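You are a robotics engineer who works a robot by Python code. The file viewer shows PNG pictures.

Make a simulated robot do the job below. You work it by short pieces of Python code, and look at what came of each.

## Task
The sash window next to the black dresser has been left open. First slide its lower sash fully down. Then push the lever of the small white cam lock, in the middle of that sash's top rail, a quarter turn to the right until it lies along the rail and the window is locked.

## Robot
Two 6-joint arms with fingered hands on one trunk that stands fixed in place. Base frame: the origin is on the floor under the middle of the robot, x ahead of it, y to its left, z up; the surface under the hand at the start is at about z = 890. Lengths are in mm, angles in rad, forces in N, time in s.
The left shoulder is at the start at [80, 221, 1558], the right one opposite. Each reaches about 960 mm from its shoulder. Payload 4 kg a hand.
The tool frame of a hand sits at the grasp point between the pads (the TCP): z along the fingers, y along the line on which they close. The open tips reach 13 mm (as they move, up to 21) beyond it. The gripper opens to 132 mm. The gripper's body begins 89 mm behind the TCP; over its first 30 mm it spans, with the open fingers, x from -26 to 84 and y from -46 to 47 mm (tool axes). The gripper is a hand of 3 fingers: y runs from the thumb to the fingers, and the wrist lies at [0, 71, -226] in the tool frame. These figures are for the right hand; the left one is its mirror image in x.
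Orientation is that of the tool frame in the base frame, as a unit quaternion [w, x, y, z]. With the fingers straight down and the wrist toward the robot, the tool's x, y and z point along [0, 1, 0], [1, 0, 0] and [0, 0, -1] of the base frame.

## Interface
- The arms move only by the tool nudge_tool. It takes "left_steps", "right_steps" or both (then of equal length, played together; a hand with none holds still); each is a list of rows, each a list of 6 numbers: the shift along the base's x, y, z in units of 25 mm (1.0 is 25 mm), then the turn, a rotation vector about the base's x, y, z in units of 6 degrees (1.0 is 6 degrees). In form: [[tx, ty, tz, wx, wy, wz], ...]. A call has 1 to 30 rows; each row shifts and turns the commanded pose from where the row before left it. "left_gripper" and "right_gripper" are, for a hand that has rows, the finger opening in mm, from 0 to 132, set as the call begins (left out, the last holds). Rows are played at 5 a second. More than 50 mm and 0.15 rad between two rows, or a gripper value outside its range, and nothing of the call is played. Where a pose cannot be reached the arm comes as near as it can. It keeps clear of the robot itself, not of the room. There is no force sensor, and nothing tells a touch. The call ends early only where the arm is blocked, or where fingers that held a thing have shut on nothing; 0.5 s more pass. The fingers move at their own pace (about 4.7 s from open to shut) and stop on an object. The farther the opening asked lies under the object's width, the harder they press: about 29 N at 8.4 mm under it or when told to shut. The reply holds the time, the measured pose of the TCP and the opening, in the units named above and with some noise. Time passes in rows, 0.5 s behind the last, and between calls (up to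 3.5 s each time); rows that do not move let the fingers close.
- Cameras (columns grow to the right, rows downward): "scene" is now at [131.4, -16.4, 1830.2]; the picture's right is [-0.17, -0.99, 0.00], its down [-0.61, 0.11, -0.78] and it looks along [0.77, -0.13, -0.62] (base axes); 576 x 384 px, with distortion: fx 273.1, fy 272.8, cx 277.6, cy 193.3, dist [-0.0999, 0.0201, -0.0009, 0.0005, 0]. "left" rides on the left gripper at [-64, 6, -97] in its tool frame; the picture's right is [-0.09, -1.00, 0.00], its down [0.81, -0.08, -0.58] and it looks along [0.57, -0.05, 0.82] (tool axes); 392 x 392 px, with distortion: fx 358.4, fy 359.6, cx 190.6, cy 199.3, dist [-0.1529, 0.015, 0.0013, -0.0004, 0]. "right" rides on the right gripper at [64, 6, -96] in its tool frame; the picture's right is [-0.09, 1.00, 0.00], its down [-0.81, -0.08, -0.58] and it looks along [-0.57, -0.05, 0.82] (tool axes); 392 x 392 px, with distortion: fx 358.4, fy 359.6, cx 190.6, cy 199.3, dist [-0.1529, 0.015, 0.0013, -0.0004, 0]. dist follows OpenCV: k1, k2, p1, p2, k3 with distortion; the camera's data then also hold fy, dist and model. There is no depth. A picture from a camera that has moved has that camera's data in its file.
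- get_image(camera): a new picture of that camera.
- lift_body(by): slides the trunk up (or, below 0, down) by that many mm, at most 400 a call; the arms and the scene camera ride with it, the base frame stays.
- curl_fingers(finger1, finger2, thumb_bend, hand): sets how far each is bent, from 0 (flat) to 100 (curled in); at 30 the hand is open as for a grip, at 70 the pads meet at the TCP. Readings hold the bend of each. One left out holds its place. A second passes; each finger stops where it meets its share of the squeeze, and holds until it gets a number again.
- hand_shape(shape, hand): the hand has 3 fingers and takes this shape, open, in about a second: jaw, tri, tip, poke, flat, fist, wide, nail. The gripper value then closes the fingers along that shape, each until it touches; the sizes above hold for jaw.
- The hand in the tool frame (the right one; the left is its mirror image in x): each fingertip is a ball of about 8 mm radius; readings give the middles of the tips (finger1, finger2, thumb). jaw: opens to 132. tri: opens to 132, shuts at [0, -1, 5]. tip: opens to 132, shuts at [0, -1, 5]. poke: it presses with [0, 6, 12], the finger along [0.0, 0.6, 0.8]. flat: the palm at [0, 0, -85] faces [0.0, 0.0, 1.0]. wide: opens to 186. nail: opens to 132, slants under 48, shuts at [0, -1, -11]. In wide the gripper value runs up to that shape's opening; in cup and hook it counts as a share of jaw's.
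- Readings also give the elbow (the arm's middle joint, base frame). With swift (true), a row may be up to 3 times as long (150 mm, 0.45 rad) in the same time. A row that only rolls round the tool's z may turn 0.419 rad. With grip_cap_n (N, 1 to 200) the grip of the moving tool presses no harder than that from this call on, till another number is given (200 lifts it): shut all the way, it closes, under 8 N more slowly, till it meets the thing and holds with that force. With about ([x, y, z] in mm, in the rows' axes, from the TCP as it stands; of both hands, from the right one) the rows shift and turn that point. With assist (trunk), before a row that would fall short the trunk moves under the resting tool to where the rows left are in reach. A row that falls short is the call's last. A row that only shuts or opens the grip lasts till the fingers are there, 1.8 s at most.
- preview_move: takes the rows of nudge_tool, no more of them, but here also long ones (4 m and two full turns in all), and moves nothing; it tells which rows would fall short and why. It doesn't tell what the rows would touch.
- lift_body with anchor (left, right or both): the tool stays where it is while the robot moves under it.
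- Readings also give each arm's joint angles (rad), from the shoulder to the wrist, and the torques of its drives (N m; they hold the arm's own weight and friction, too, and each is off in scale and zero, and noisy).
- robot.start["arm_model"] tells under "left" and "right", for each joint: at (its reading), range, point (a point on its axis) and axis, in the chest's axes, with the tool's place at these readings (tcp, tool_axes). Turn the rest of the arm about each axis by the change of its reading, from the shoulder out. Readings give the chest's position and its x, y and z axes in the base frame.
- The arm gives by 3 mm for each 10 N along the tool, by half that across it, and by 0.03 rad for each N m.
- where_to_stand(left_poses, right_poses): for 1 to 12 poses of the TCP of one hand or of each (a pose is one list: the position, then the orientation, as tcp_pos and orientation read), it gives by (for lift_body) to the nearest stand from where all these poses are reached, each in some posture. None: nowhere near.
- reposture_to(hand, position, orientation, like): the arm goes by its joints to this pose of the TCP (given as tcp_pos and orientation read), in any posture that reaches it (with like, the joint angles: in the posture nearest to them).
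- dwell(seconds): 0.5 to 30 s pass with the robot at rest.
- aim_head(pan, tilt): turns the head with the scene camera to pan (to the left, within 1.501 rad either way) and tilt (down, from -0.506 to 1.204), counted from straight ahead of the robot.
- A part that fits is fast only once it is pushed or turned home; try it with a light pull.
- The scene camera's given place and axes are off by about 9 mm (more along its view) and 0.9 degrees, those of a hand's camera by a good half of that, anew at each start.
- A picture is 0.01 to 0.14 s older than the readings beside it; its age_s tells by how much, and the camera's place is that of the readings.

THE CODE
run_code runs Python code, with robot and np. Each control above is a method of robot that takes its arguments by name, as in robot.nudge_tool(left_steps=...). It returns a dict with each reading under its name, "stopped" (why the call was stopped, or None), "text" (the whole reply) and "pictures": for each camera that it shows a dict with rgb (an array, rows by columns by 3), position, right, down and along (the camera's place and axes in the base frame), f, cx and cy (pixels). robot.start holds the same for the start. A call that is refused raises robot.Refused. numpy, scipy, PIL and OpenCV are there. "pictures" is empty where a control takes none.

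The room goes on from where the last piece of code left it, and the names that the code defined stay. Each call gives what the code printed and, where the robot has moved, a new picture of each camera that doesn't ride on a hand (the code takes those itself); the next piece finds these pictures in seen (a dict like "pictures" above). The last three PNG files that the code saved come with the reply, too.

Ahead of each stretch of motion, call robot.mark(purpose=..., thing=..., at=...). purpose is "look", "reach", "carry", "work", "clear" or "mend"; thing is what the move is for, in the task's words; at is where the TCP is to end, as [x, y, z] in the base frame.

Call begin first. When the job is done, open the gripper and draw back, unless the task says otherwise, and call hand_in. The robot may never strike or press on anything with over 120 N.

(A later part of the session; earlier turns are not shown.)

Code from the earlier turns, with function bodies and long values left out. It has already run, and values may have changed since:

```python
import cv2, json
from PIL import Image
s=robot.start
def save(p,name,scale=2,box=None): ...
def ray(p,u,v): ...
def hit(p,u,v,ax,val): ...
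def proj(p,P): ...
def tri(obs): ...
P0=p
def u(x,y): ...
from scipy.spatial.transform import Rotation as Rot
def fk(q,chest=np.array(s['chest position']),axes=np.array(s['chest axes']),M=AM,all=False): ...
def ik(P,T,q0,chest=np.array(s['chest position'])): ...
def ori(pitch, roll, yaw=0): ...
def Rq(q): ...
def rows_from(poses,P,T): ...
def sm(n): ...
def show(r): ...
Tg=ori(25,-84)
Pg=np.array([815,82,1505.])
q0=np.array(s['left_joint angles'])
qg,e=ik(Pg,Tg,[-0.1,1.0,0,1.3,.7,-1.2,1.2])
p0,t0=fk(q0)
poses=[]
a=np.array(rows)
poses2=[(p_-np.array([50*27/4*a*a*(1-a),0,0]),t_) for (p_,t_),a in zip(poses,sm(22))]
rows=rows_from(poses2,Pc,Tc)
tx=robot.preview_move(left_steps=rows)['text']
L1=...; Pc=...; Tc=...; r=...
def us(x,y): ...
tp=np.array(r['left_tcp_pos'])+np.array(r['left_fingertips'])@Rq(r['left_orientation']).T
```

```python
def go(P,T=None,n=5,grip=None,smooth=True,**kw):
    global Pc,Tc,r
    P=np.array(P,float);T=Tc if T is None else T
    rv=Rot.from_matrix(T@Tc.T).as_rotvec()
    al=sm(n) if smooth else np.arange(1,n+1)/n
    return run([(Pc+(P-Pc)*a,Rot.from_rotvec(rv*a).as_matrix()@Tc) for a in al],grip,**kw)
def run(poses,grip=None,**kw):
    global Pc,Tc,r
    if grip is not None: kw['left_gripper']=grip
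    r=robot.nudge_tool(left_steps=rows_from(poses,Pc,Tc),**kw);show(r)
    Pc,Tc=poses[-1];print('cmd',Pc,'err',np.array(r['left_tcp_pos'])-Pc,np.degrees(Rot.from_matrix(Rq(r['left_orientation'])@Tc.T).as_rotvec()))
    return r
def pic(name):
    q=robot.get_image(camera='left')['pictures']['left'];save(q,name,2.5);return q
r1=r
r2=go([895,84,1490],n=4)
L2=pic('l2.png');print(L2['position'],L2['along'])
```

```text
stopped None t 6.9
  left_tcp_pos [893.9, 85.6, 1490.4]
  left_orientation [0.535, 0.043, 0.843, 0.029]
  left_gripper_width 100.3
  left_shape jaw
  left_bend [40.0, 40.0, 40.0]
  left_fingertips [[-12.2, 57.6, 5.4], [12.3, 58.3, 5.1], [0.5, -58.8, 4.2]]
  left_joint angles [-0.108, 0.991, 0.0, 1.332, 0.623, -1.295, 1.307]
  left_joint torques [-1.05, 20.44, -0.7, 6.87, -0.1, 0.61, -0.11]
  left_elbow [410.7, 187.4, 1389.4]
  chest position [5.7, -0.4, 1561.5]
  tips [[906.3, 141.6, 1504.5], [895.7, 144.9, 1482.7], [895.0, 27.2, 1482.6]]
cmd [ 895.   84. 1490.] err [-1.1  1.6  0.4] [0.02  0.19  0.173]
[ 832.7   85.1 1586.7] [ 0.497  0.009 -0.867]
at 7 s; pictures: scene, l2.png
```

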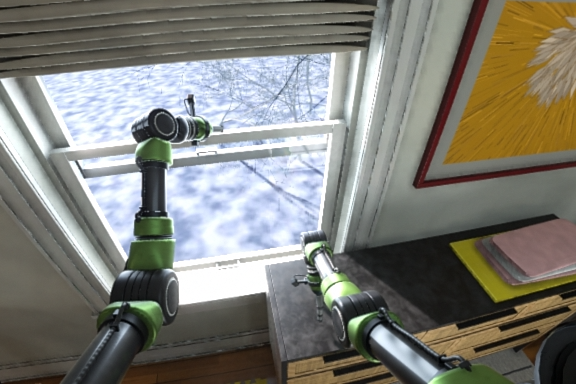

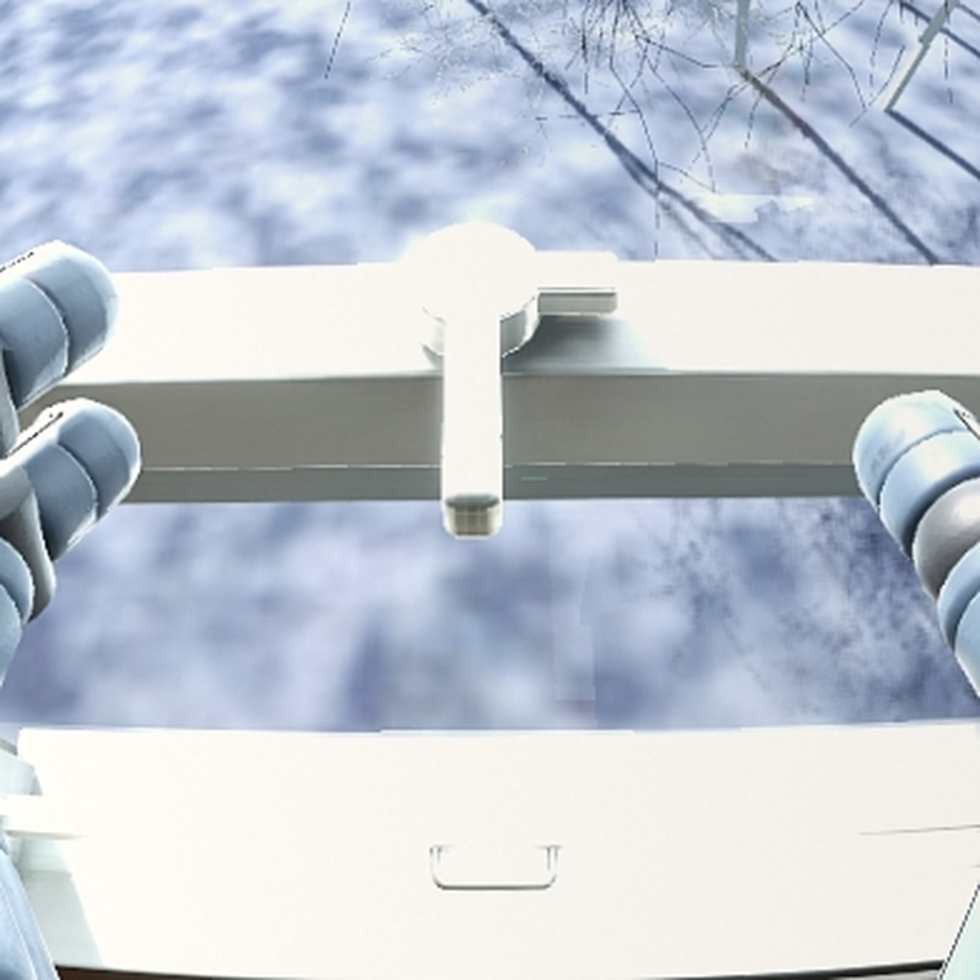

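```python
def u1(x,y): return (140+(x+.5)/9-.5,15+(y+.5)/9-.5)
F={'lever end top':(u1(412,660),u(472,495)),'lever end bot':(u1(415,803),u(472,538)),'cam end top front':(u1(808,242),u(616,290)),'cam end bot front':(u1(802,308),u(615,312)),
'rail front top':(u1(500,472),u(507,373)),'rail front bot':(u1(520,803),u(510,465)),'rail back top':(u1(830,210),u(622,261)),'hub back':(u1(425,82),u(474,223)),'upper rail bottom':(u(480,352),u(486,498)),'handle':(u(492,799),u(495,887))}
for k,(a,b) in F.items(): print(k,tri([(L1,*a),(L2,*b)]))
im=cv2.resize(L2['rgb'],None,fx=2.5,fy=2.5,interpolation=cv2.INTER_CUBIC)
tp=np.array(r['left_tcp_pos'])+np.array(r['left_fingertips'])@Rq(r['left_orientation']).T
def ball(im,p,c,rad,sc=2.5,col=(255,0,0)):
    d=c-p['position'];d/=np.linalg.norm(d);a=np.cross(d,[0,0,1.]);a/=np.linalg.norm(a);b=np.cross(d,a)
    pts=[c+rad*(a*np.cos(t)+b*np.sin(t)) for t in np.linspace(0,6.28,40)]
    cv2.polylines(im,[((proj(p,pts)+.5)*sc).astype(np.int32)],True,col,1)
for c in tp: ball(im,L2,c,8)
Image.fromarray(im).save('a.png')
for q_,rr in((L1,r1),(L2,r2)): print(Rq(rr['left_orientation']).T@(q_['position']-rr['left_tcp_pos']))
```

```text
lever end top (array([ 903.84 ,   87.085, 1463.952]), [0.07560826868076519, 0.07560826868078428])
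lever end bot (array([ 901.136,   87.172, 1454.424]), [0.1465580710398318, 0.14655807103977722])
cam end top front (array([ 950.44 ,   59.681, 1460.564]), [0.24259623022775614, 0.24259623022793098])
cam end bot front (array([ 948.638,   59.733, 1456.298]), [0.04491349858791169, 0.044913498587971716])
rail front top (array([ 939.553,   80.997, 1449.035]), [0.3417731515852136, 0.34177315158521987])
rail front bot (array([ 939.039,   79.628, 1416.408]), [0.1786148411954142, 0.17861484119543272])
rail back top (array([ 966.635,   56.134, 1451.899]), [0.07090876144304326, 0.07090876144305441])
hub back (array([ 964.454,   86.647, 1464.554]), [0.14197908416398677, 0.14197908416396274])
upper rail bottom (array([ 990.635,   84.691, 1312.001]), [0.06883717353826671, 0.06883717353822602])
handle (array([915.579,  78.848, 783.416]), [0.18655184628930496, 0.18655184628928073])
[-62.057   6.526 -95.474]
[-60.789   6.107 -96.368]
at 7 s; pictures: a.png
```

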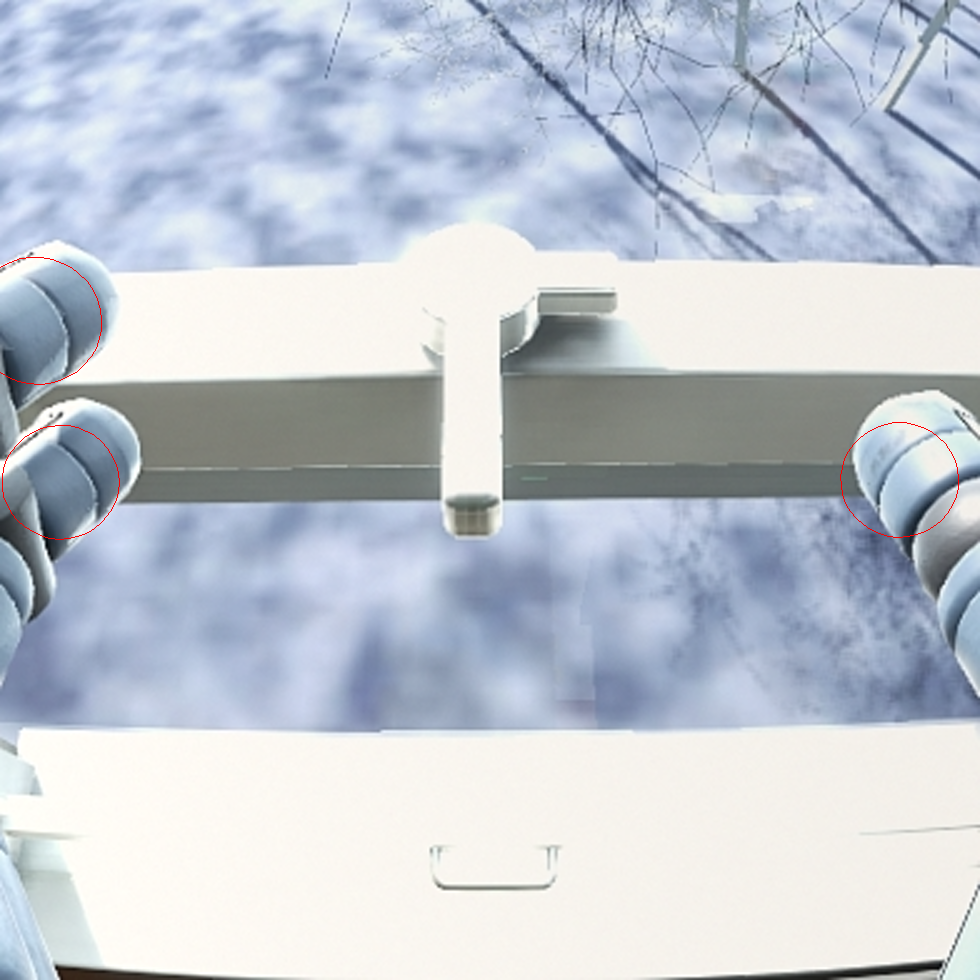

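```python
for X in (970,975,980,990): print(X,hit(L1,*u(650,288),0,X),hit(L1,*u(650,351),0,X))
print(hit(L2,*u(700,261),2,1449),hit(L1,*u(700,97),2,1449))
A=Pc.copy();B=np.array([950,88,1492.]);C=np.array([950,88,1466.])
robot.mark(purpose='reach',thing='top rail of the lower sash',at=C.tolist())
run([((1-a)**2*A+2*a*(1-a)*B+a*a*C,Tc) for a in sm(6)])
L3=pic('l3.png');r3=r
```

```text
970 [ 970.      25.088 1371.946] [ 970.     19.97 1337.57]
975 [ 975.      23.755 1366.628] [ 975.      18.519 1331.456]
980 [ 980.      22.422 1361.31 ] [ 980.      17.067 1325.343]
990 [ 990.      19.756 1350.673] [ 990.      14.164 1313.115]
[ 969.675   38.749 1449.   ] [ 971.058   21.723 1449.   ]
stopped None t 8.5
  left_tcp_pos [949.2, 89.9, 1467.0]
  left_orientation [0.536, 0.043, 0.843, 0.029]
  left_gripper_width 100.3
  left_shape jaw
  left_bend [40.0, 40.0, 40.0]
  left_fingertips [[-12.2, 57.6, 5.4], [12.3, 58.3, 5.1], [0.5, -58.8, 4.2]]
  left_joint angles [-0.093, 1.107, 0.0, 1.005, 0.684, -1.133, 1.159]
  left_joint torques [-1.24, 22.59, 0.2, 7.25, -0.02, 0.57, -0.2]
  left_elbow [429.9, 188.7, 1422.9]
  chest position [6.2, 0.4, 1563.7]
  tips [[961.6, 145.9, 1481.2], [951.0, 149.2, 1459.3], [950.4, 31.5, 1459.2]]
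cmd [ 950.   88. 1466.] err [-0.8  1.9  1. ] [0.015 0.093 0.17 ]
at 8 s; pictures: scene, l3.png
```

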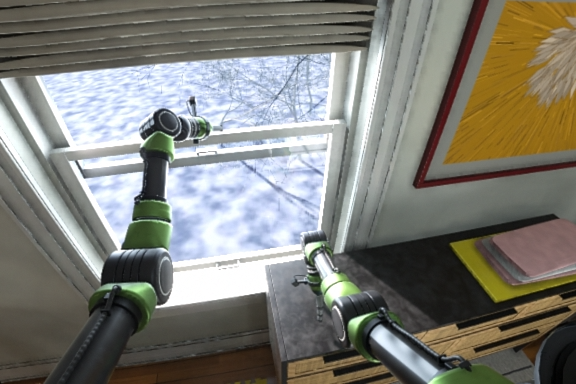

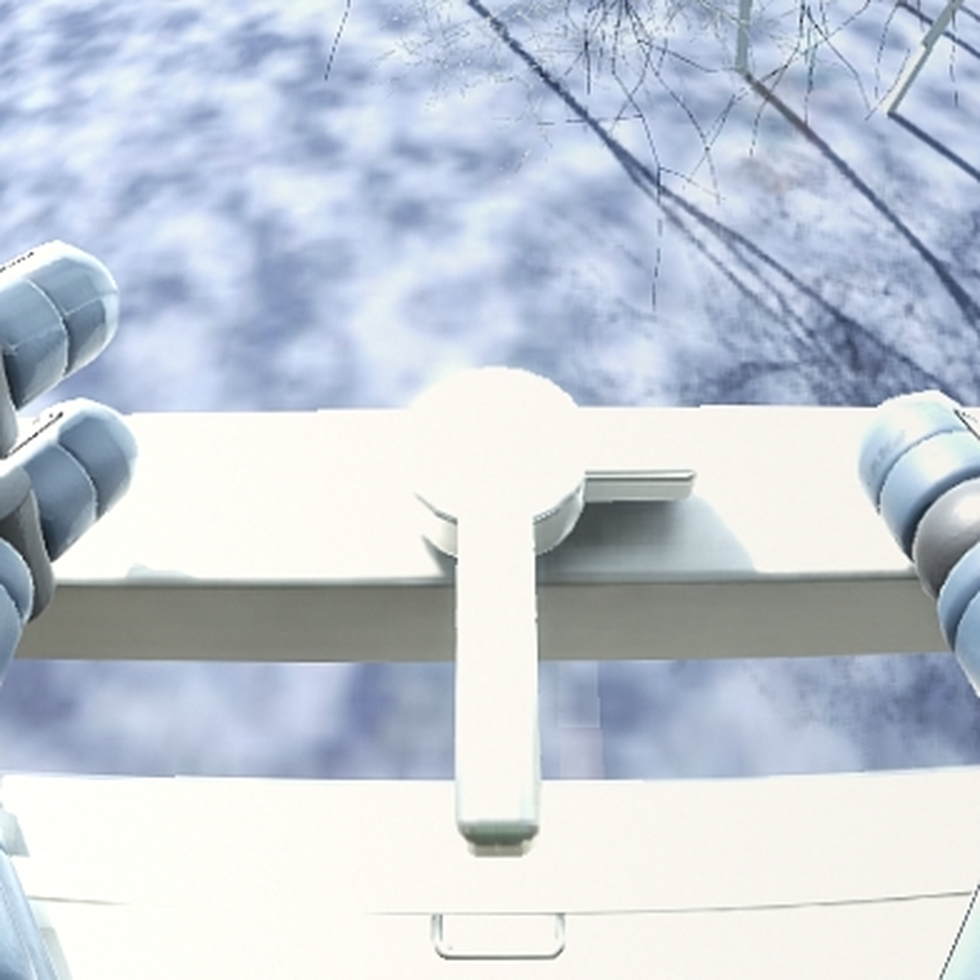

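```python
F3={'lever end top':u(497,822),'lever end bot':u(498,856),'cam end top front':u(695,471),'cam end bot front':u(690,498),'rail front top':u(548,580),'rail front bot':u(550,661),'rail back top':u(700,407),'hub back':u(495,367)}
for k,c in F3.items(): a,b=F[k];print(k,tri([(L1,*a),(L2,*b),(L3,*c)]))
robot.mark(purpose='work',thing='lower sash',at=[950,88,1383])
go([950,88,1394],n=9)
L4=pic('l4.png');r4=r
```

```text
lever end top (array([ 906.983,   87.137, 1460.358]), [0.5204148242170936, 0.9237190235078397, 0.45514670509846933])
lever end bot (array([ 904.508,   87.14 , 1450.228]), [0.5823810438146962, 1.1005859727925222, 0.6015768471997911])
cam end top front (array([ 955.506,   58.675, 1456.526]), [0.41335356286287767, 1.0515973930528053, 0.7700526906547177])
cam end bot front (array([ 953.603,   58.749, 1452.155]), [0.48526541475057045, 0.9737500607716828, 0.7443279421474351])
rail front top (array([ 944.054,   80.292, 1444.859]), [1.0648795485788096, 0.987136546751573, 1.3800708189613242])
rail front bot (array([ 943.273,   78.607, 1411.698]), [1.17334902810503, 1.2718186565921552, 1.9544476255533483])
rail back top (array([ 972.781,   54.592, 1447.405]), [0.7076393665842868, 1.2961822213641123, 1.5545379272638387])
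hub back (array([ 972.754,   86.721, 1458.472]), [0.5708475388321651, 1.1991336525054843, 0.6440179819828464])
stopped None t 10.8
  left_tcp_pos [948.6, 89.2, 1399.6]
  left_orientation [0.541, 0.038, 0.84, 0.024]
  left_gripper_width 102.0
  left_shape jaw
  left_bend [40.0, 40.0, 39.0]
  left_fingertips [[-12.2, 57.6, 5.4], [12.3, 58.3, 5.1], [-0.1, -58.8, 4.7]]
  left_joint angles [-0.091, 1.009, 0.0, 0.988, 0.737, -1.033, 1.073]
  left_joint torques [-1.07, 14.81, -0.34, 2.62, -0.73, -1.21, 0.31]
  left_elbow [416.8, 189.3, 1390.4]
  chest position [5.5, -1.5, 1561.6]
  tips [[960.7, 145.5, 1413.1], [950.4, 148.4, 1391.1], [950.7, 30.6, 1393.0]]
cmd [ 950.   88. 1394.] err [-1.4  1.2  5.6] [-0.79  -0.565  0.314]
at 11 s; pictures: scene, l4.png
```

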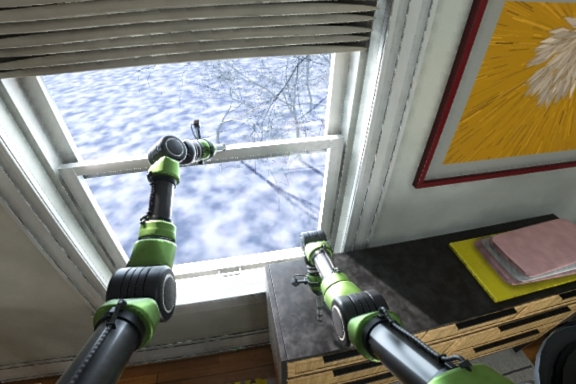

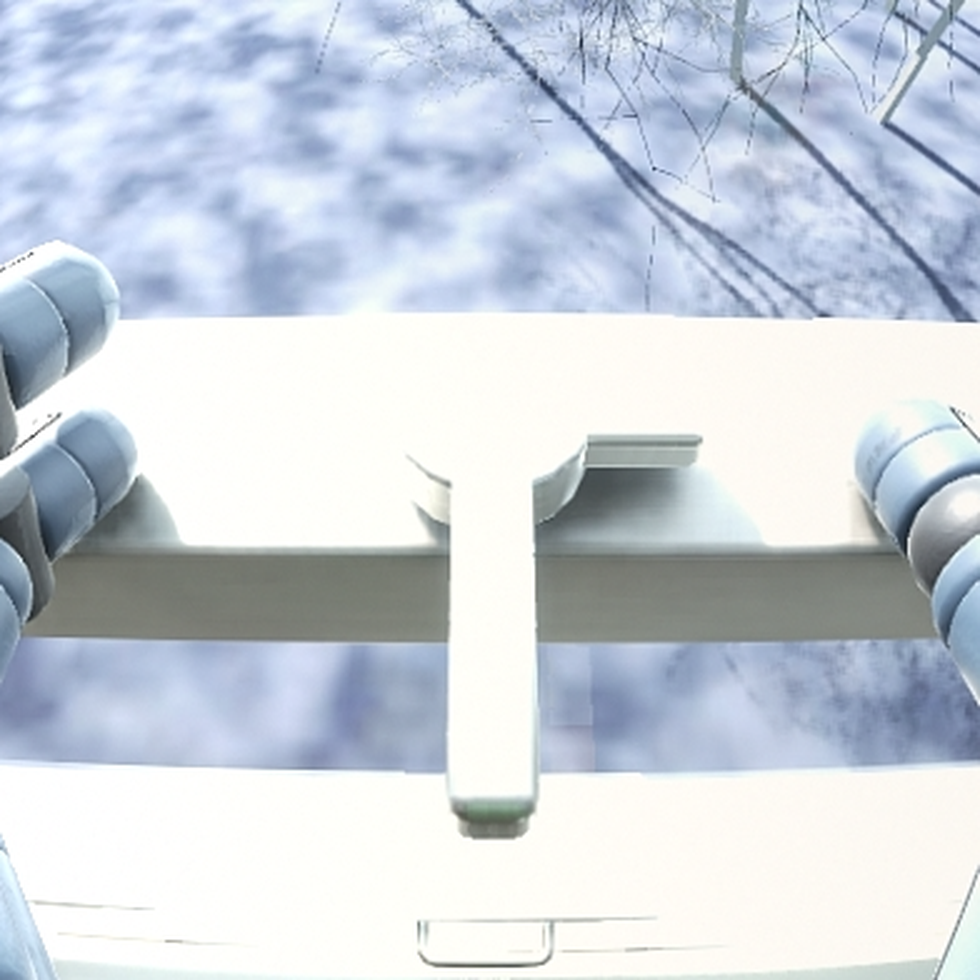

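```python
go([951,88,1370],n=5)
L5=pic('l5.png');r5=r
```

```text
stopped None t 12.2
  left_tcp_pos [949.0, 89.1, 1376.0]
  left_orientation [0.541, 0.04, 0.84, 0.025]
  left_gripper_width 97.5
  left_shape jaw
  left_bend [41.0, 41.0, 41.0]
  left_fingertips [[-12.5, 56.1, 5.1], [12.4, 56.0, 5.1], [-0.1, -57.6, 4.3]]
  left_joint angles [-0.091, 0.988, 0.0, 0.958, 0.756, -0.998, 1.03]
  left_joint torques [-0.58, 14.98, -0.2, 3.13, -0.76, -1.06, 0.29]
  left_elbow [415.1, 192.0, 1382.8]
  chest position [5.0, -1.6, 1561.6]
  tips [[961.0, 143.8, 1390.0], [950.8, 146.0, 1367.4], [950.6, 31.7, 1369.4]]
cmd [ 951.   88. 1370.] err [-2.   1.1  6. ] [-0.571 -0.563  0.182]
at 12 s; pictures: scene, l5.png
```

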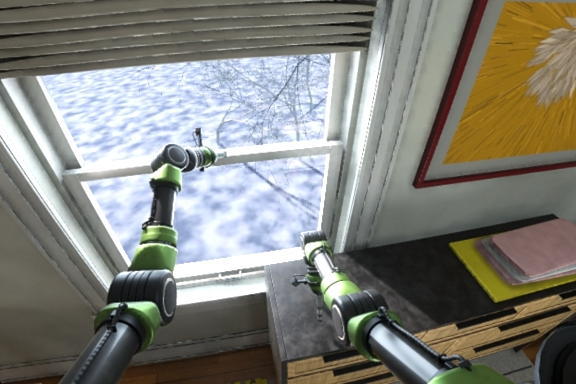

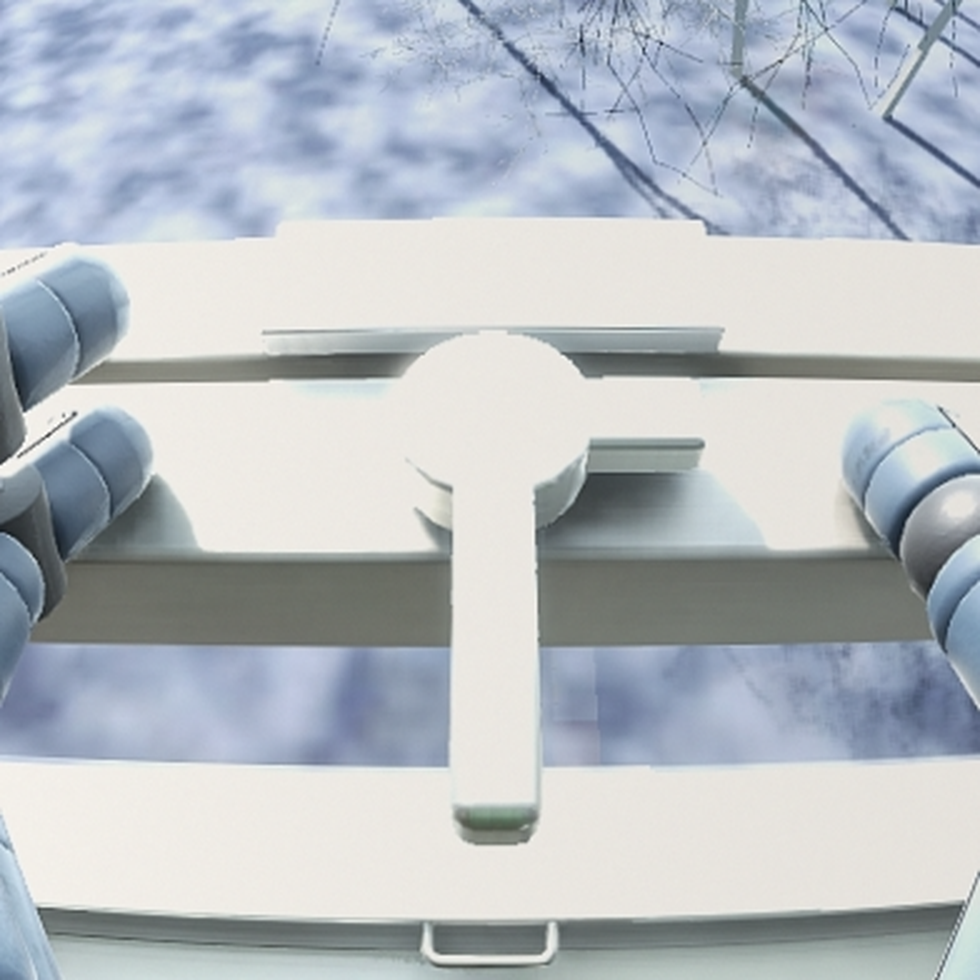

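```python
go([951,88,1362],n=2)
L6=pic('l6.png');r6=r
```

```text
stopped None t 13.0
  left_tcp_pos [950.0, 89.2, 1367.1]
  left_orientation [0.54, 0.04, 0.841, 0.025]
  left_gripper_width 98.3
  left_shape jaw
  left_bend [40.0, 41.0, 40.0]
  left_fingertips [[-12.1, 57.1, 5.4], [12.4, 56.0, 5.1], [-0.1, -57.6, 4.3]]
  left_joint angles [-0.091, 0.981, 0.0, 0.949, 0.764, -0.988, 1.016]
  left_joint torques [-1.17, 14.21, -0.62, 3.0, -0.78, -0.75, 0.3]
  left_elbow [410.1, 190.4, 1383.1]
  chest position [5.0, -1.4, 1561.6]
  tips [[962.2, 144.9, 1380.7], [951.8, 146.1, 1358.5], [951.6, 31.8, 1360.5]]
cmd [ 951.   88. 1362.] err [-1.   1.2  5.1] [-0.569 -0.405  0.19 ]
at 13 s; pictures: scene, l6.png
```

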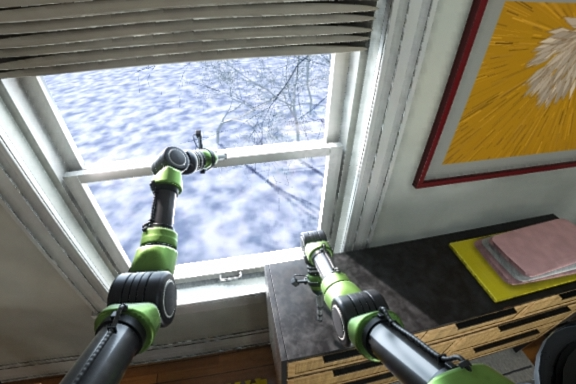

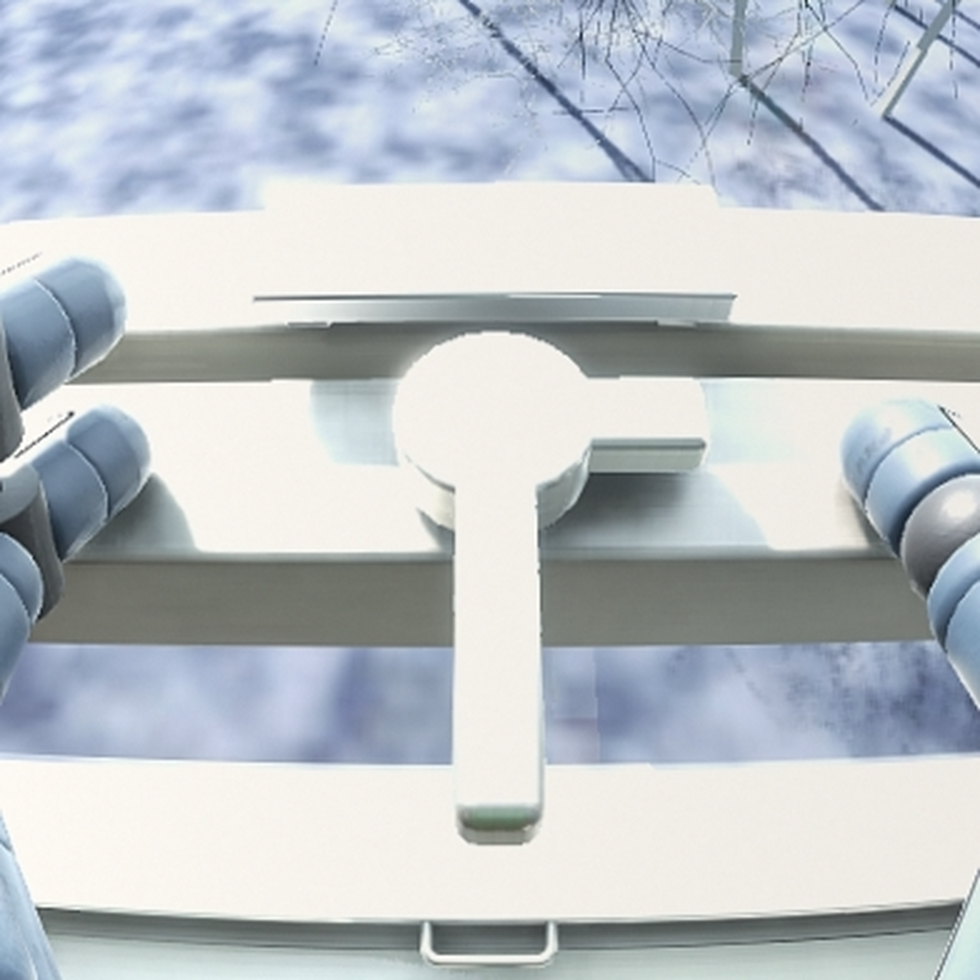

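```python
print('keeper L',tri([(L1,*u1(95,855)),(L5,*u(262,331)),(L6,*u(253,298))]))
print('keeper R',tri([(L1,*u1(808,846)),(L5,*u(724,329)),(L6,*u(737,296))]))
def line_tri(obs):
    A=[];b=[]
    for p_,x,y in obs:
        o,d=ray(p_,x,y);n=np.array([d[2],-d[0]]);n/=np.linalg.norm(n);A.append(n);b.append(n@o[[0,2]])
    X=np.linalg.lstsq(np.array(A),np.array(b),rcond=None)[0];return X,np.array(A)@X-b
print('upper front top',line_tri([(L1,*u(650,288)),(L5,*u(760,353)),(L6,*u(770,326))]))
print('lower back top',line_tri([(L1,*u(650,96)),(L2,*u(700,261)),(L3,*u(760,407))]))
for q_ in (L3,L4,L5,L6):
    pass
print(hit(L3,*u(600,580),0,943),hit(L4,*u(600,553),0,943),hit(L5,*u(600,558),0,943),hit(L6,*u(600,558),0,943),hit(L6,*u(770,378),0,972))
save(seen['scene'],'a.png',4,(40,120,370,330))
```

```text
keeper L (array([ 971.713,  119.761, 1375.726]), [1.2370881610691509, 0.4888876960611297, 1.5161971360972637])
keeper R (array([ 978.578,   51.012, 1368.764]), [1.4244024972491574, 0.7863778252693518, 1.4125795469295033])
upper front top (array([ 978.653, 1361.968]), array([ 0.531,  0.613, -1.143]))
lower back top (array([ 974.373, 1445.921]), array([ 0.559, -1.159,  0.616]))
[ 943.      71.868 1448.513] [ 943.      71.998 1386.448] [ 943.      72.81  1361.869] [ 943.      71.481 1351.686] [ 972.      43.059 1355.663]
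at 13 s; pictures: a.png
```

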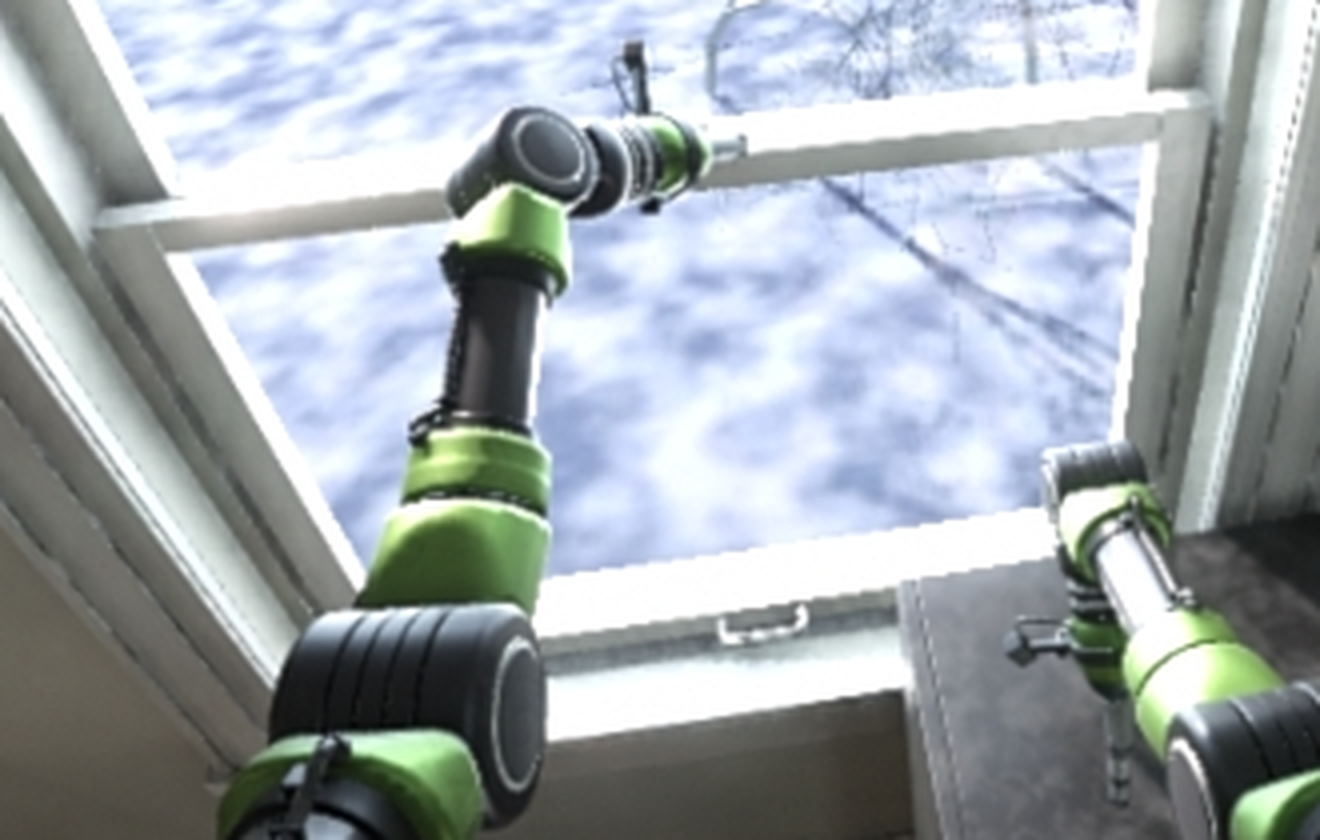

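```python
go([951,88,1352],n=2)
L7=pic('l7.png');r7=r
```

```text
stopped None t 13.8
  left_tcp_pos [949.5, 88.7, 1358.7]
  left_orientation [0.541, 0.039, 0.84, 0.024]
  left_gripper_width 98.8
  left_shape jaw
  left_bend [40.0, 41.0, 40.0]
  left_fingertips [[-12.1, 57.1, 5.4], [12.4, 56.0, 5.1], [-0.1, -57.6, 4.3]]
  left_joint angles [-0.091, 0.97, 0.0, 0.937, 0.775, -0.972, 0.997]
  left_joint torques [-1.03, 13.74, -0.81, 2.77, -0.8, -1.08, 0.38]
  left_elbow [413.3, 190.5, 1379.5]
  chest position [5.5, -0.3, 1562.2]
  tips [[961.7, 144.4, 1372.1], [951.3, 145.6, 1350.0], [951.2, 31.3, 1352.3]]
cmd [ 951.   88. 1352.] err [-1.5  0.7  6.7] [-0.729 -0.561  0.217]
at 14 s; pictures: scene, l7.png
```

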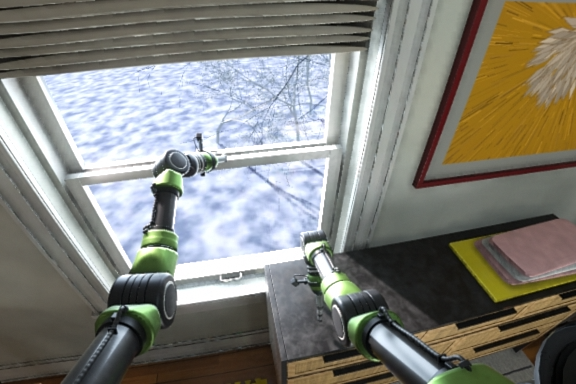

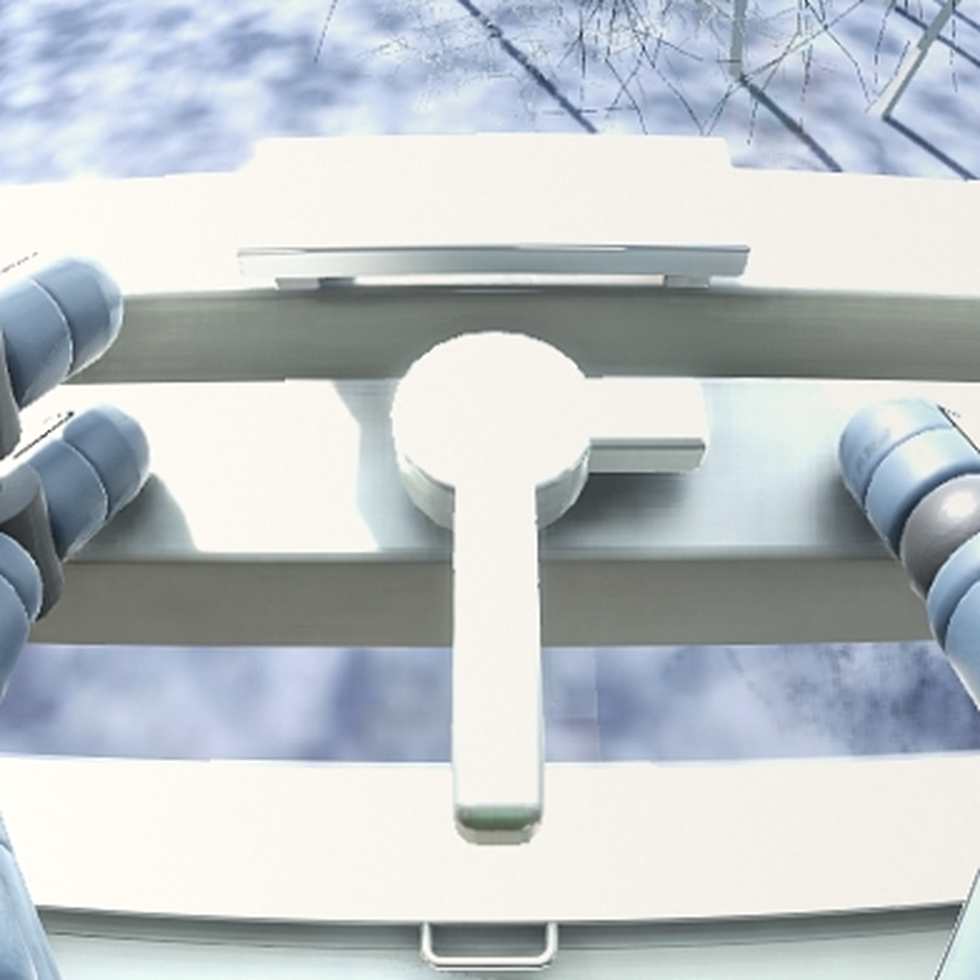

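```python
go([951,88,1338],n=3)
L8=pic('l8.png');r8=r
```

```text
stopped None t 14.6
  left_tcp_pos [949.2, 88.3, 1358.4]
  left_orientation [0.549, 0.039, 0.834, 0.025]
  left_gripper_width 98.7
  left_shape jaw
  left_bend [40.0, 40.0, 41.0]
  left_fingertips [[-12.1, 57.1, 5.4], [11.9, 57.4, 5.8], [-0.1, -57.6, 4.3]]
  left_joint angles [-0.089, 0.967, 0.0, 0.925, 0.794, -0.948, 0.967]
  left_joint torques [-0.61, -0.81, -0.47, -6.9, -1.66, -3.94, 1.89]
  left_elbow [407.1, 190.1, 1375.8]
  chest position [2.4, -0.6, 1563.8]
  tips [[961.1, 144.0, 1372.2], [952.0, 146.5, 1350.1], [951.0, 30.9, 1351.9]]
cmd [ 951.   88. 1338.] err [-1.8  0.3 20.4] [-0.654 -1.708  0.223]
at 15 s; pictures: scene, l8.png
```

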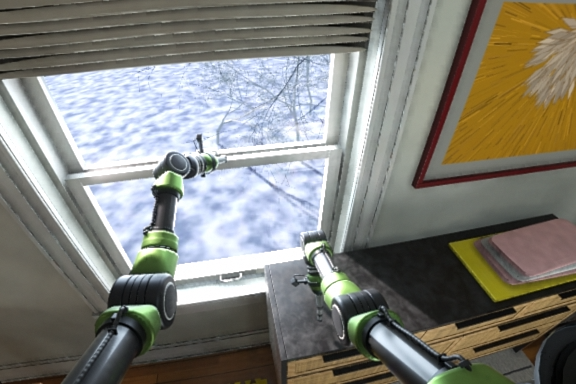

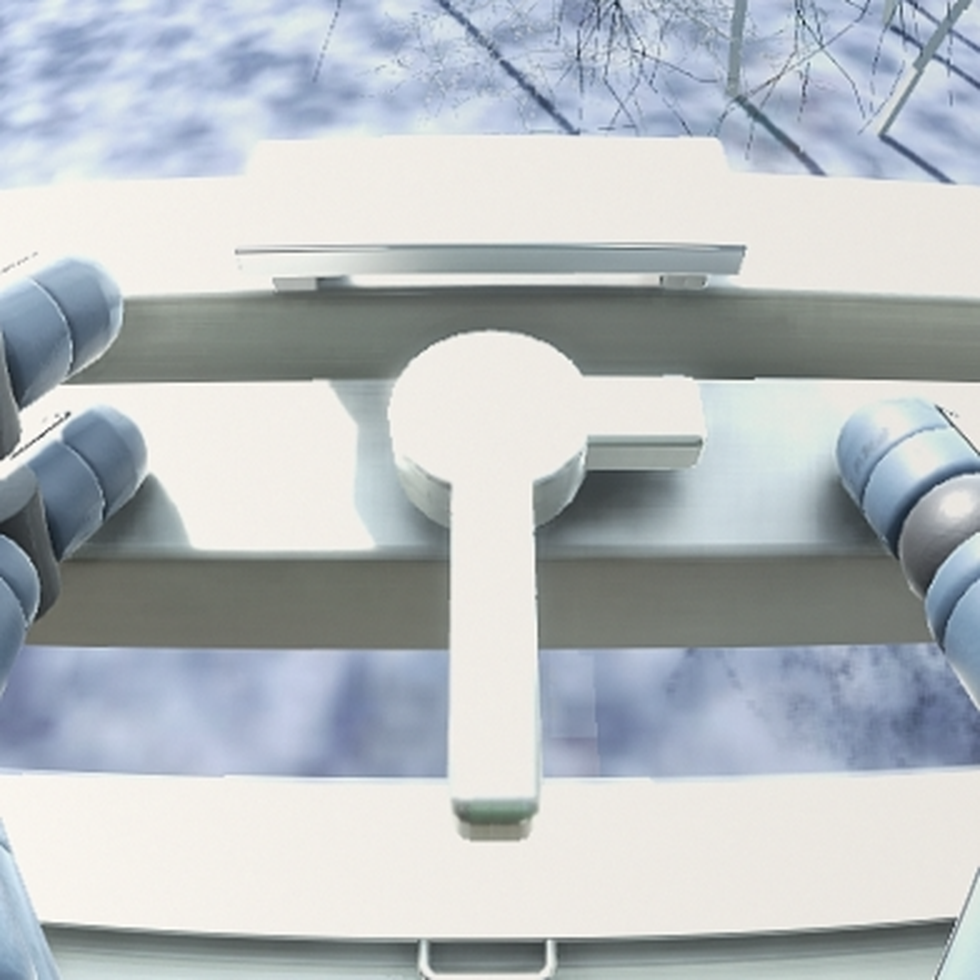

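```python
off=np.array([-3,2.5,-1.7])
zr=1343-off[2]
print('rail front/back',hit(L7,*u(600,558),2,zr)+off,hit(L7,*u(770,379),2,zr)+off)
for h in (13,15,17):
    print(h,'hub',hit(L7,*u(392,413),2,zr+h)+off,hit(L7,*u(493,332),2,zr+h)+off,hit(L7,*u(493,411),2,zr+h)+off,'end',hit(L7,*u(454,805),2,zr+h)+off,hit(L7,*u(543,805),2,zr+h)+off)
piv=hit(L7,*u(493,411),2,zr+15)+off
f2=Tc@np.array([12.3,57,5.1])+np.array([-1,1.4,.8])   # commanded TCP -> real centre of finger2
print(piv,f2)
def tcp_for(th,R=40,gap=12.7,z=1355):
    t=np.radians(th);d=np.array([-np.cos(t),-np.sin(t),0]);tt=np.array([np.sin(t),-np.cos(t),0])
    c=piv+R*d-gap*tt;c[2]=z;return c-f2
G=tcp_for(0,gap=19);print(G,tcp_for(90))
robot.mark(purpose='reach',thing='lever of the cam lock',at=G.tolist())
A=np.array([950,88,1364.])
poses=[(np.array([951,88,1351.]),Tc),(A,Tc)]+[(A+(G-A)*a+np.array([-5,3,1])*np.sin(np.pi*a),Tc) for a in sm(5)]
run(poses)
L9=pic('l9.png');r9=r
```

```text
rail front/back [ 941.071   74.348 1343.   ] [ 972.819   44.351 1343.   ]
13 hub [ 956.623  103.068 1356.   ] [ 970.974   89.131 1356.   ] [ 956.881   89.32  1356.   ] end [ 904.768   94.172 1356.   ] [ 904.704   84.532 1356.   ]
15 hub [ 955.172  102.838 1358.   ] [ 969.233   89.183 1358.   ] [ 955.426   89.369 1358.   ] end [ 904.366   94.122 1358.   ] [ 904.304   84.677 1358.   ]
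17 hub [ 953.722  102.608 1360.   ] [ 967.493   89.235 1360.   ] [ 953.97    89.417 1360.   ] end [ 903.965   94.072 1360.   ] [ 903.903   84.822 1360.   ]
[ 955.426   89.369 1358.   ] [ 0.971 59.374 -7.042]
[ 914.455   48.994 1362.042] [ 941.755  -10.006 1362.042]
stopped None t 16.4
  left_tcp_pos [913.0, 49.4, 1363.1]
  left_orientation [0.536, 0.043, 0.843, 0.029]
  left_gripper_width 101.2
  left_shape jaw
  left_bend [40.0, 40.0, 39.0]
  left_fingertips [[-12.1, 57.1, 5.4], [12.5, 58.4, 6.3], [0.3, -58.2, 4.1]]
  left_joint angles [-0.161, 0.869, 0.0, 1.161, 0.653, -1.031, 1.154]
  left_joint torques [-0.65, 20.34, -1.27, 7.3, -0.19, 0.49, -0.18]
  left_elbow [387.4, 169.5, 1344.3]
  chest position [6.4, -1.3, 1562.2]
  tips [[925.4, 105.0, 1377.1], [915.8, 108.8, 1354.7], [914.2, -8.4, 1355.6]]
cmd [ 914.455   48.994 1362.042] err [-1.455  0.406  1.058] [0.015 0.093 0.17 ]
at 16 s; pictures: scene, l9.png
```

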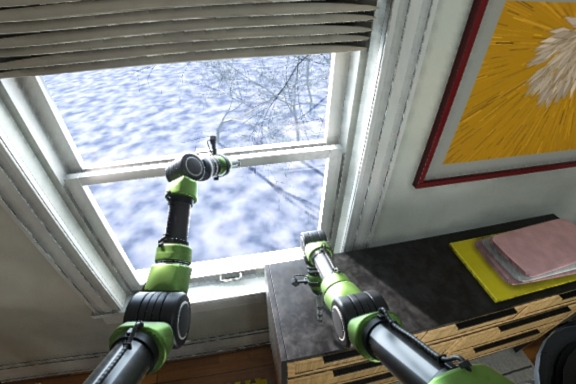

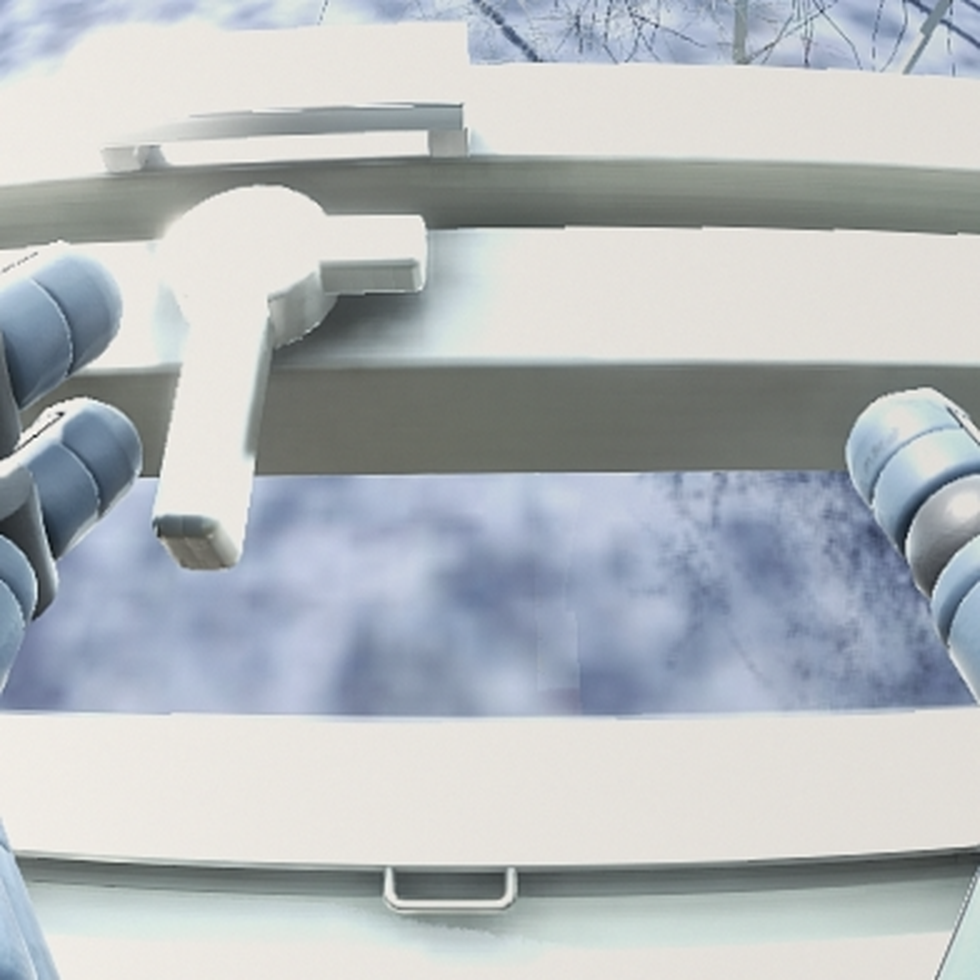

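```python
for k,a,b in [('end top',(498,806),(188,515)),('end bot',(498,844),(205,570)),('cam top',(705,439),(418,261)),('cam bot',(700,470),(418,291)),('keeper R',(749,247),(463,103)),('post foot',(709,288),(468,156)),('rail front',(600,558),(330,366)),('hub',(493,411),(247,245))]:
    X,e=tri([(L7,*u(*a)),(L9,*u(*b))]);print(k,X+off,round(e[0],2))
```

```text
end top [ 904.288   89.272 1359.036] 0.32
end bot [ 901.752   89.323 1348.568] 0.05
cam top [ 951.911   61.011 1355.994] 0.36
cam bot [ 949.576   61.158 1351.751] 0.45
keeper R [ 975.811   53.841 1368.115] 0.41
post foot [ 987.228   53.51  1348.018] 0.37
rail front [ 938.976   75.16  1346.234] 0.51
hub [ 957.332   89.443 1354.987] 0.27
at 16 s; pictures: none, as the robot has not moved
```

```python
robot.mark(purpose='work',thing='lever of the cam lock',at=tcp_for(90).tolist())
run([(tcp_for(th),Tc) for th in (-4,2,10,19,28,37,46,55,64,72,78)])
L10=pic('l10.png');r10=r
```

```text
stopped None t 19.0
  left_tcp_pos [932.5, -6.1, 1361.8]
  left_orientation [0.536, 0.042, 0.843, 0.031]
  left_gripper_width 100.3
  left_shape jaw
  left_bend [40.0, 40.0, 39.0]
  left_fingertips [[-12.1, 57.1, 5.4], [12.2, 56.9, 4.3], [0.3, -58.2, 4.1]]
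  left_joint angles [-0.237, 0.97, 0.0, 0.96, 0.621, -0.909, 1.155]
  left_joint torques [-0.89, 21.81, -0.68, 7.8, -0.04, 0.47, -0.2]
  left_elbow [400.0, 142.9, 1379.3]
  chest position [6.5, -1.3, 1562.2]
  tips [[944.6, 49.5, 1376.0], [933.4, 51.8, 1354.5], [933.9, -63.9, 1354.1]]
cmd [ 933.716   -6.491 1362.042] err [-1.216  0.391 -0.242] [0.147 0.08  0.389]
at 19 s; pictures: scene, l10.png
```

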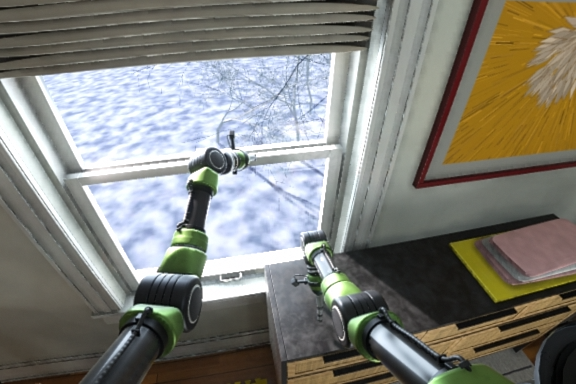

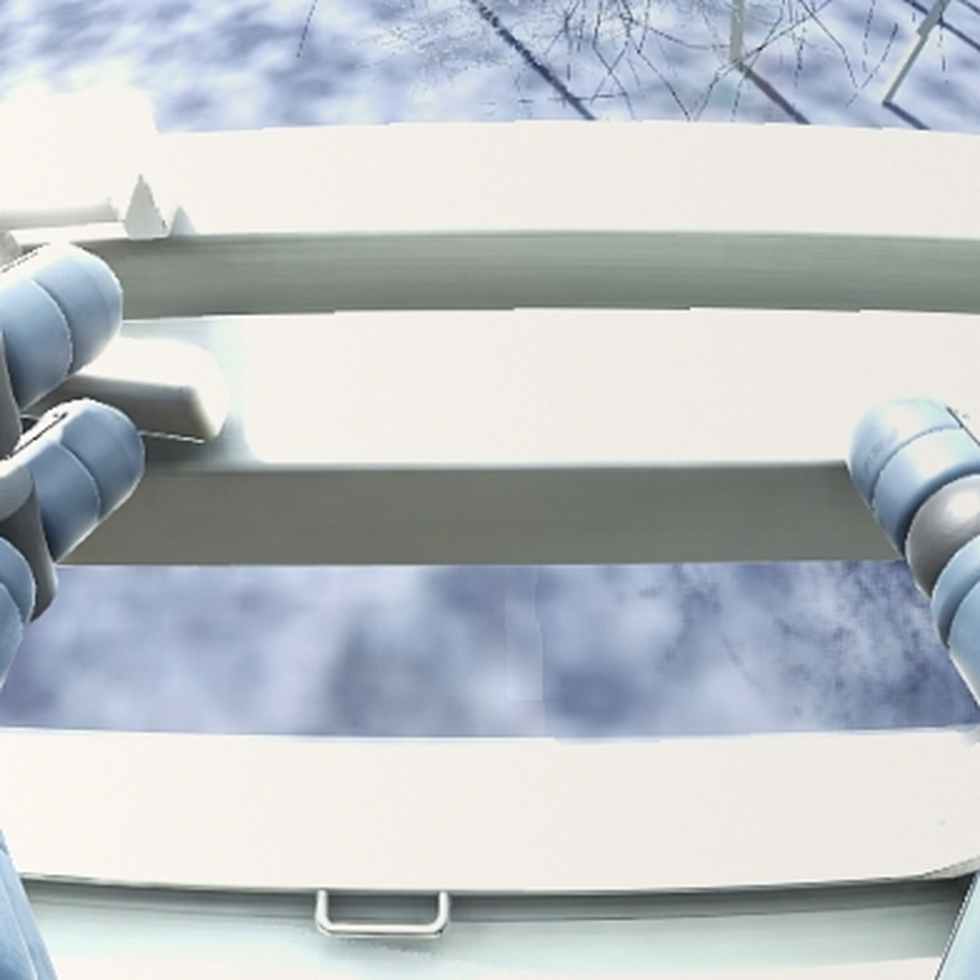

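```python
def ang(p,a,b,z):
    A=hit(p,*u(*a),2,z);B=hit(p,*u(*b),2,z);d=B-A;return np.degrees(np.arctan2(-d[1],-d[0])),A+off,B+off
print(ang(L10,(80,376),(185,388),1360),ang(L10,(143,433),(203,441),1351),ang(L10,(150,472),(800,462),1345))
run([(tcp_for(th),Tc) for th in (84,89,92)])
L11=pic('l11.png');r11=r
```

```text
(np.float64(80.91299850012118), array([ 946.556,   55.284, 1358.3  ]), array([ 943.931,   38.868, 1358.3  ])) (np.float64(80.59566700351783), array([ 942.501,   47.826, 1349.3  ]), array([ 940.912,   38.23 , 1349.3  ])) (np.float64(90.66720523081891), array([ 939.336,   48.11 , 1343.3  ]), array([ 940.499,  -51.796, 1343.3  ]))
stopped None t 20.0
  left_tcp_pos [939.1, -9.3, 1360.0]
  left_orientation [0.535, 0.038, 0.844, 0.031]
  left_gripper_width 100.9
  left_shape jaw
  left_bend [40.0, 39.0, 39.0]
  left_fingertips [[-12.1, 57.1, 5.4], [11.5, 59.5, 5.4], [0.3, -58.2, 4.1]]
  left_joint angles [-0.243, 1.009, 0.0, 0.881, 0.63, -0.873, 1.14]
  left_joint torques [0.03, 24.36, -0.05, 8.47, -0.47, 1.25, -0.65]
  left_elbow [406.4, 139.7, 1391.5]
  chest position [3.6, 0.7, 1562.5]
  tips [[950.9, 46.4, 1373.9], [940.9, 51.1, 1352.9], [940.9, -67.1, 1352.6]]
cmd [ 943.159  -10.425 1362.042] err [-4.059  1.125 -2.042] [-0.097  0.225  0.783]
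at 20 s; pictures: scene, l11.png
```

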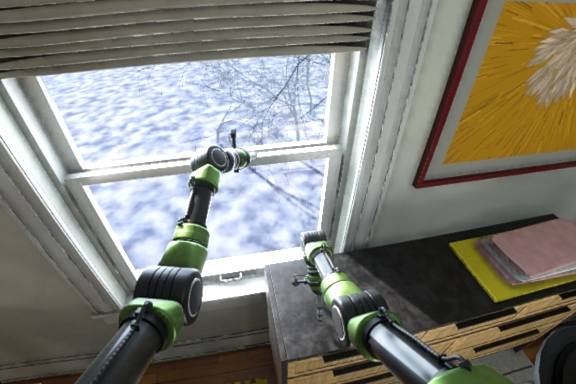

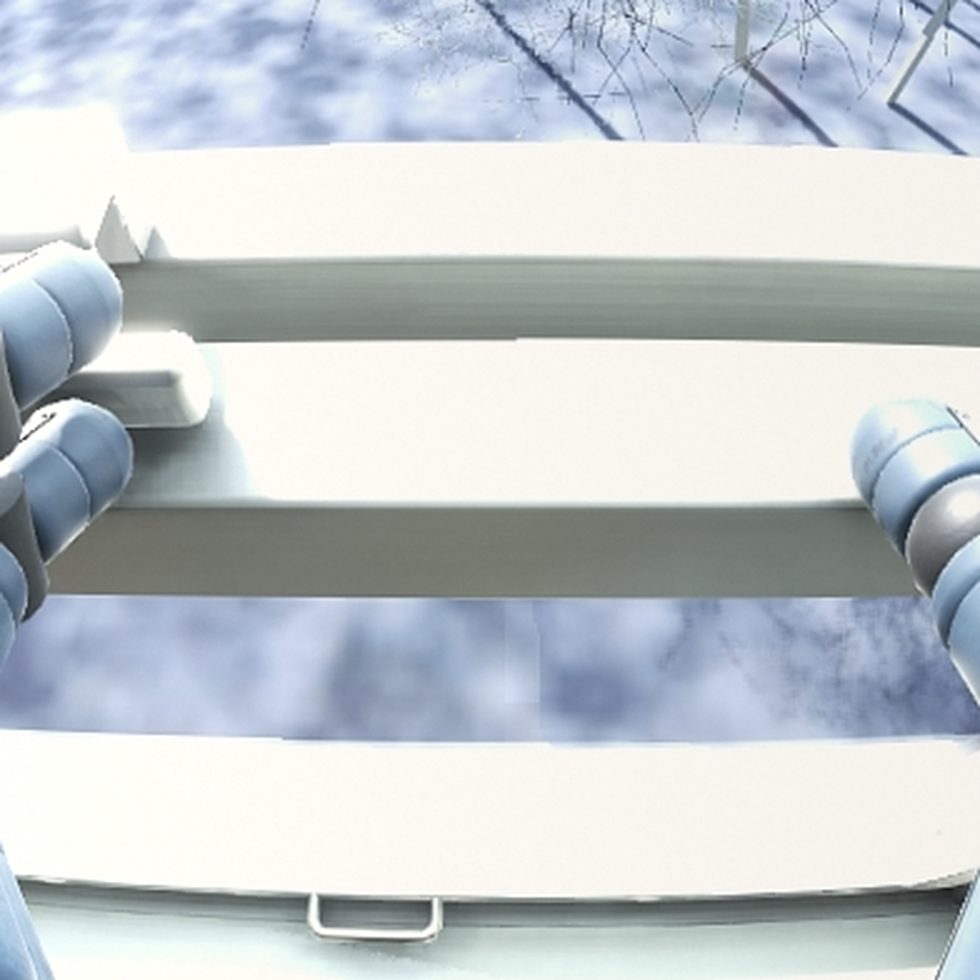

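```python
print(ang(L11,(80,373),(170,371),1360),ang(L11,(135,427),(190,427),1351),ang(L11,(150,506),(800,507),1345))
save(L11,'a.png',8,(0,70,130,215))
```

```text
(np.float64(90.29281589508751), array([ 953.676,   52.348, 1358.3  ]), array([ 953.746,   38.663, 1358.3  ])) (np.float64(89.51130838956144), array([ 950.264,   46.257, 1349.3  ]), array([ 950.191,   37.635, 1349.3  ])) (np.float64(90.15637873660984), array([ 940.068,   43.852, 1343.3  ]), array([ 940.333,  -53.228, 1343.3  ]))
at 20 s; pictures: a.png
```

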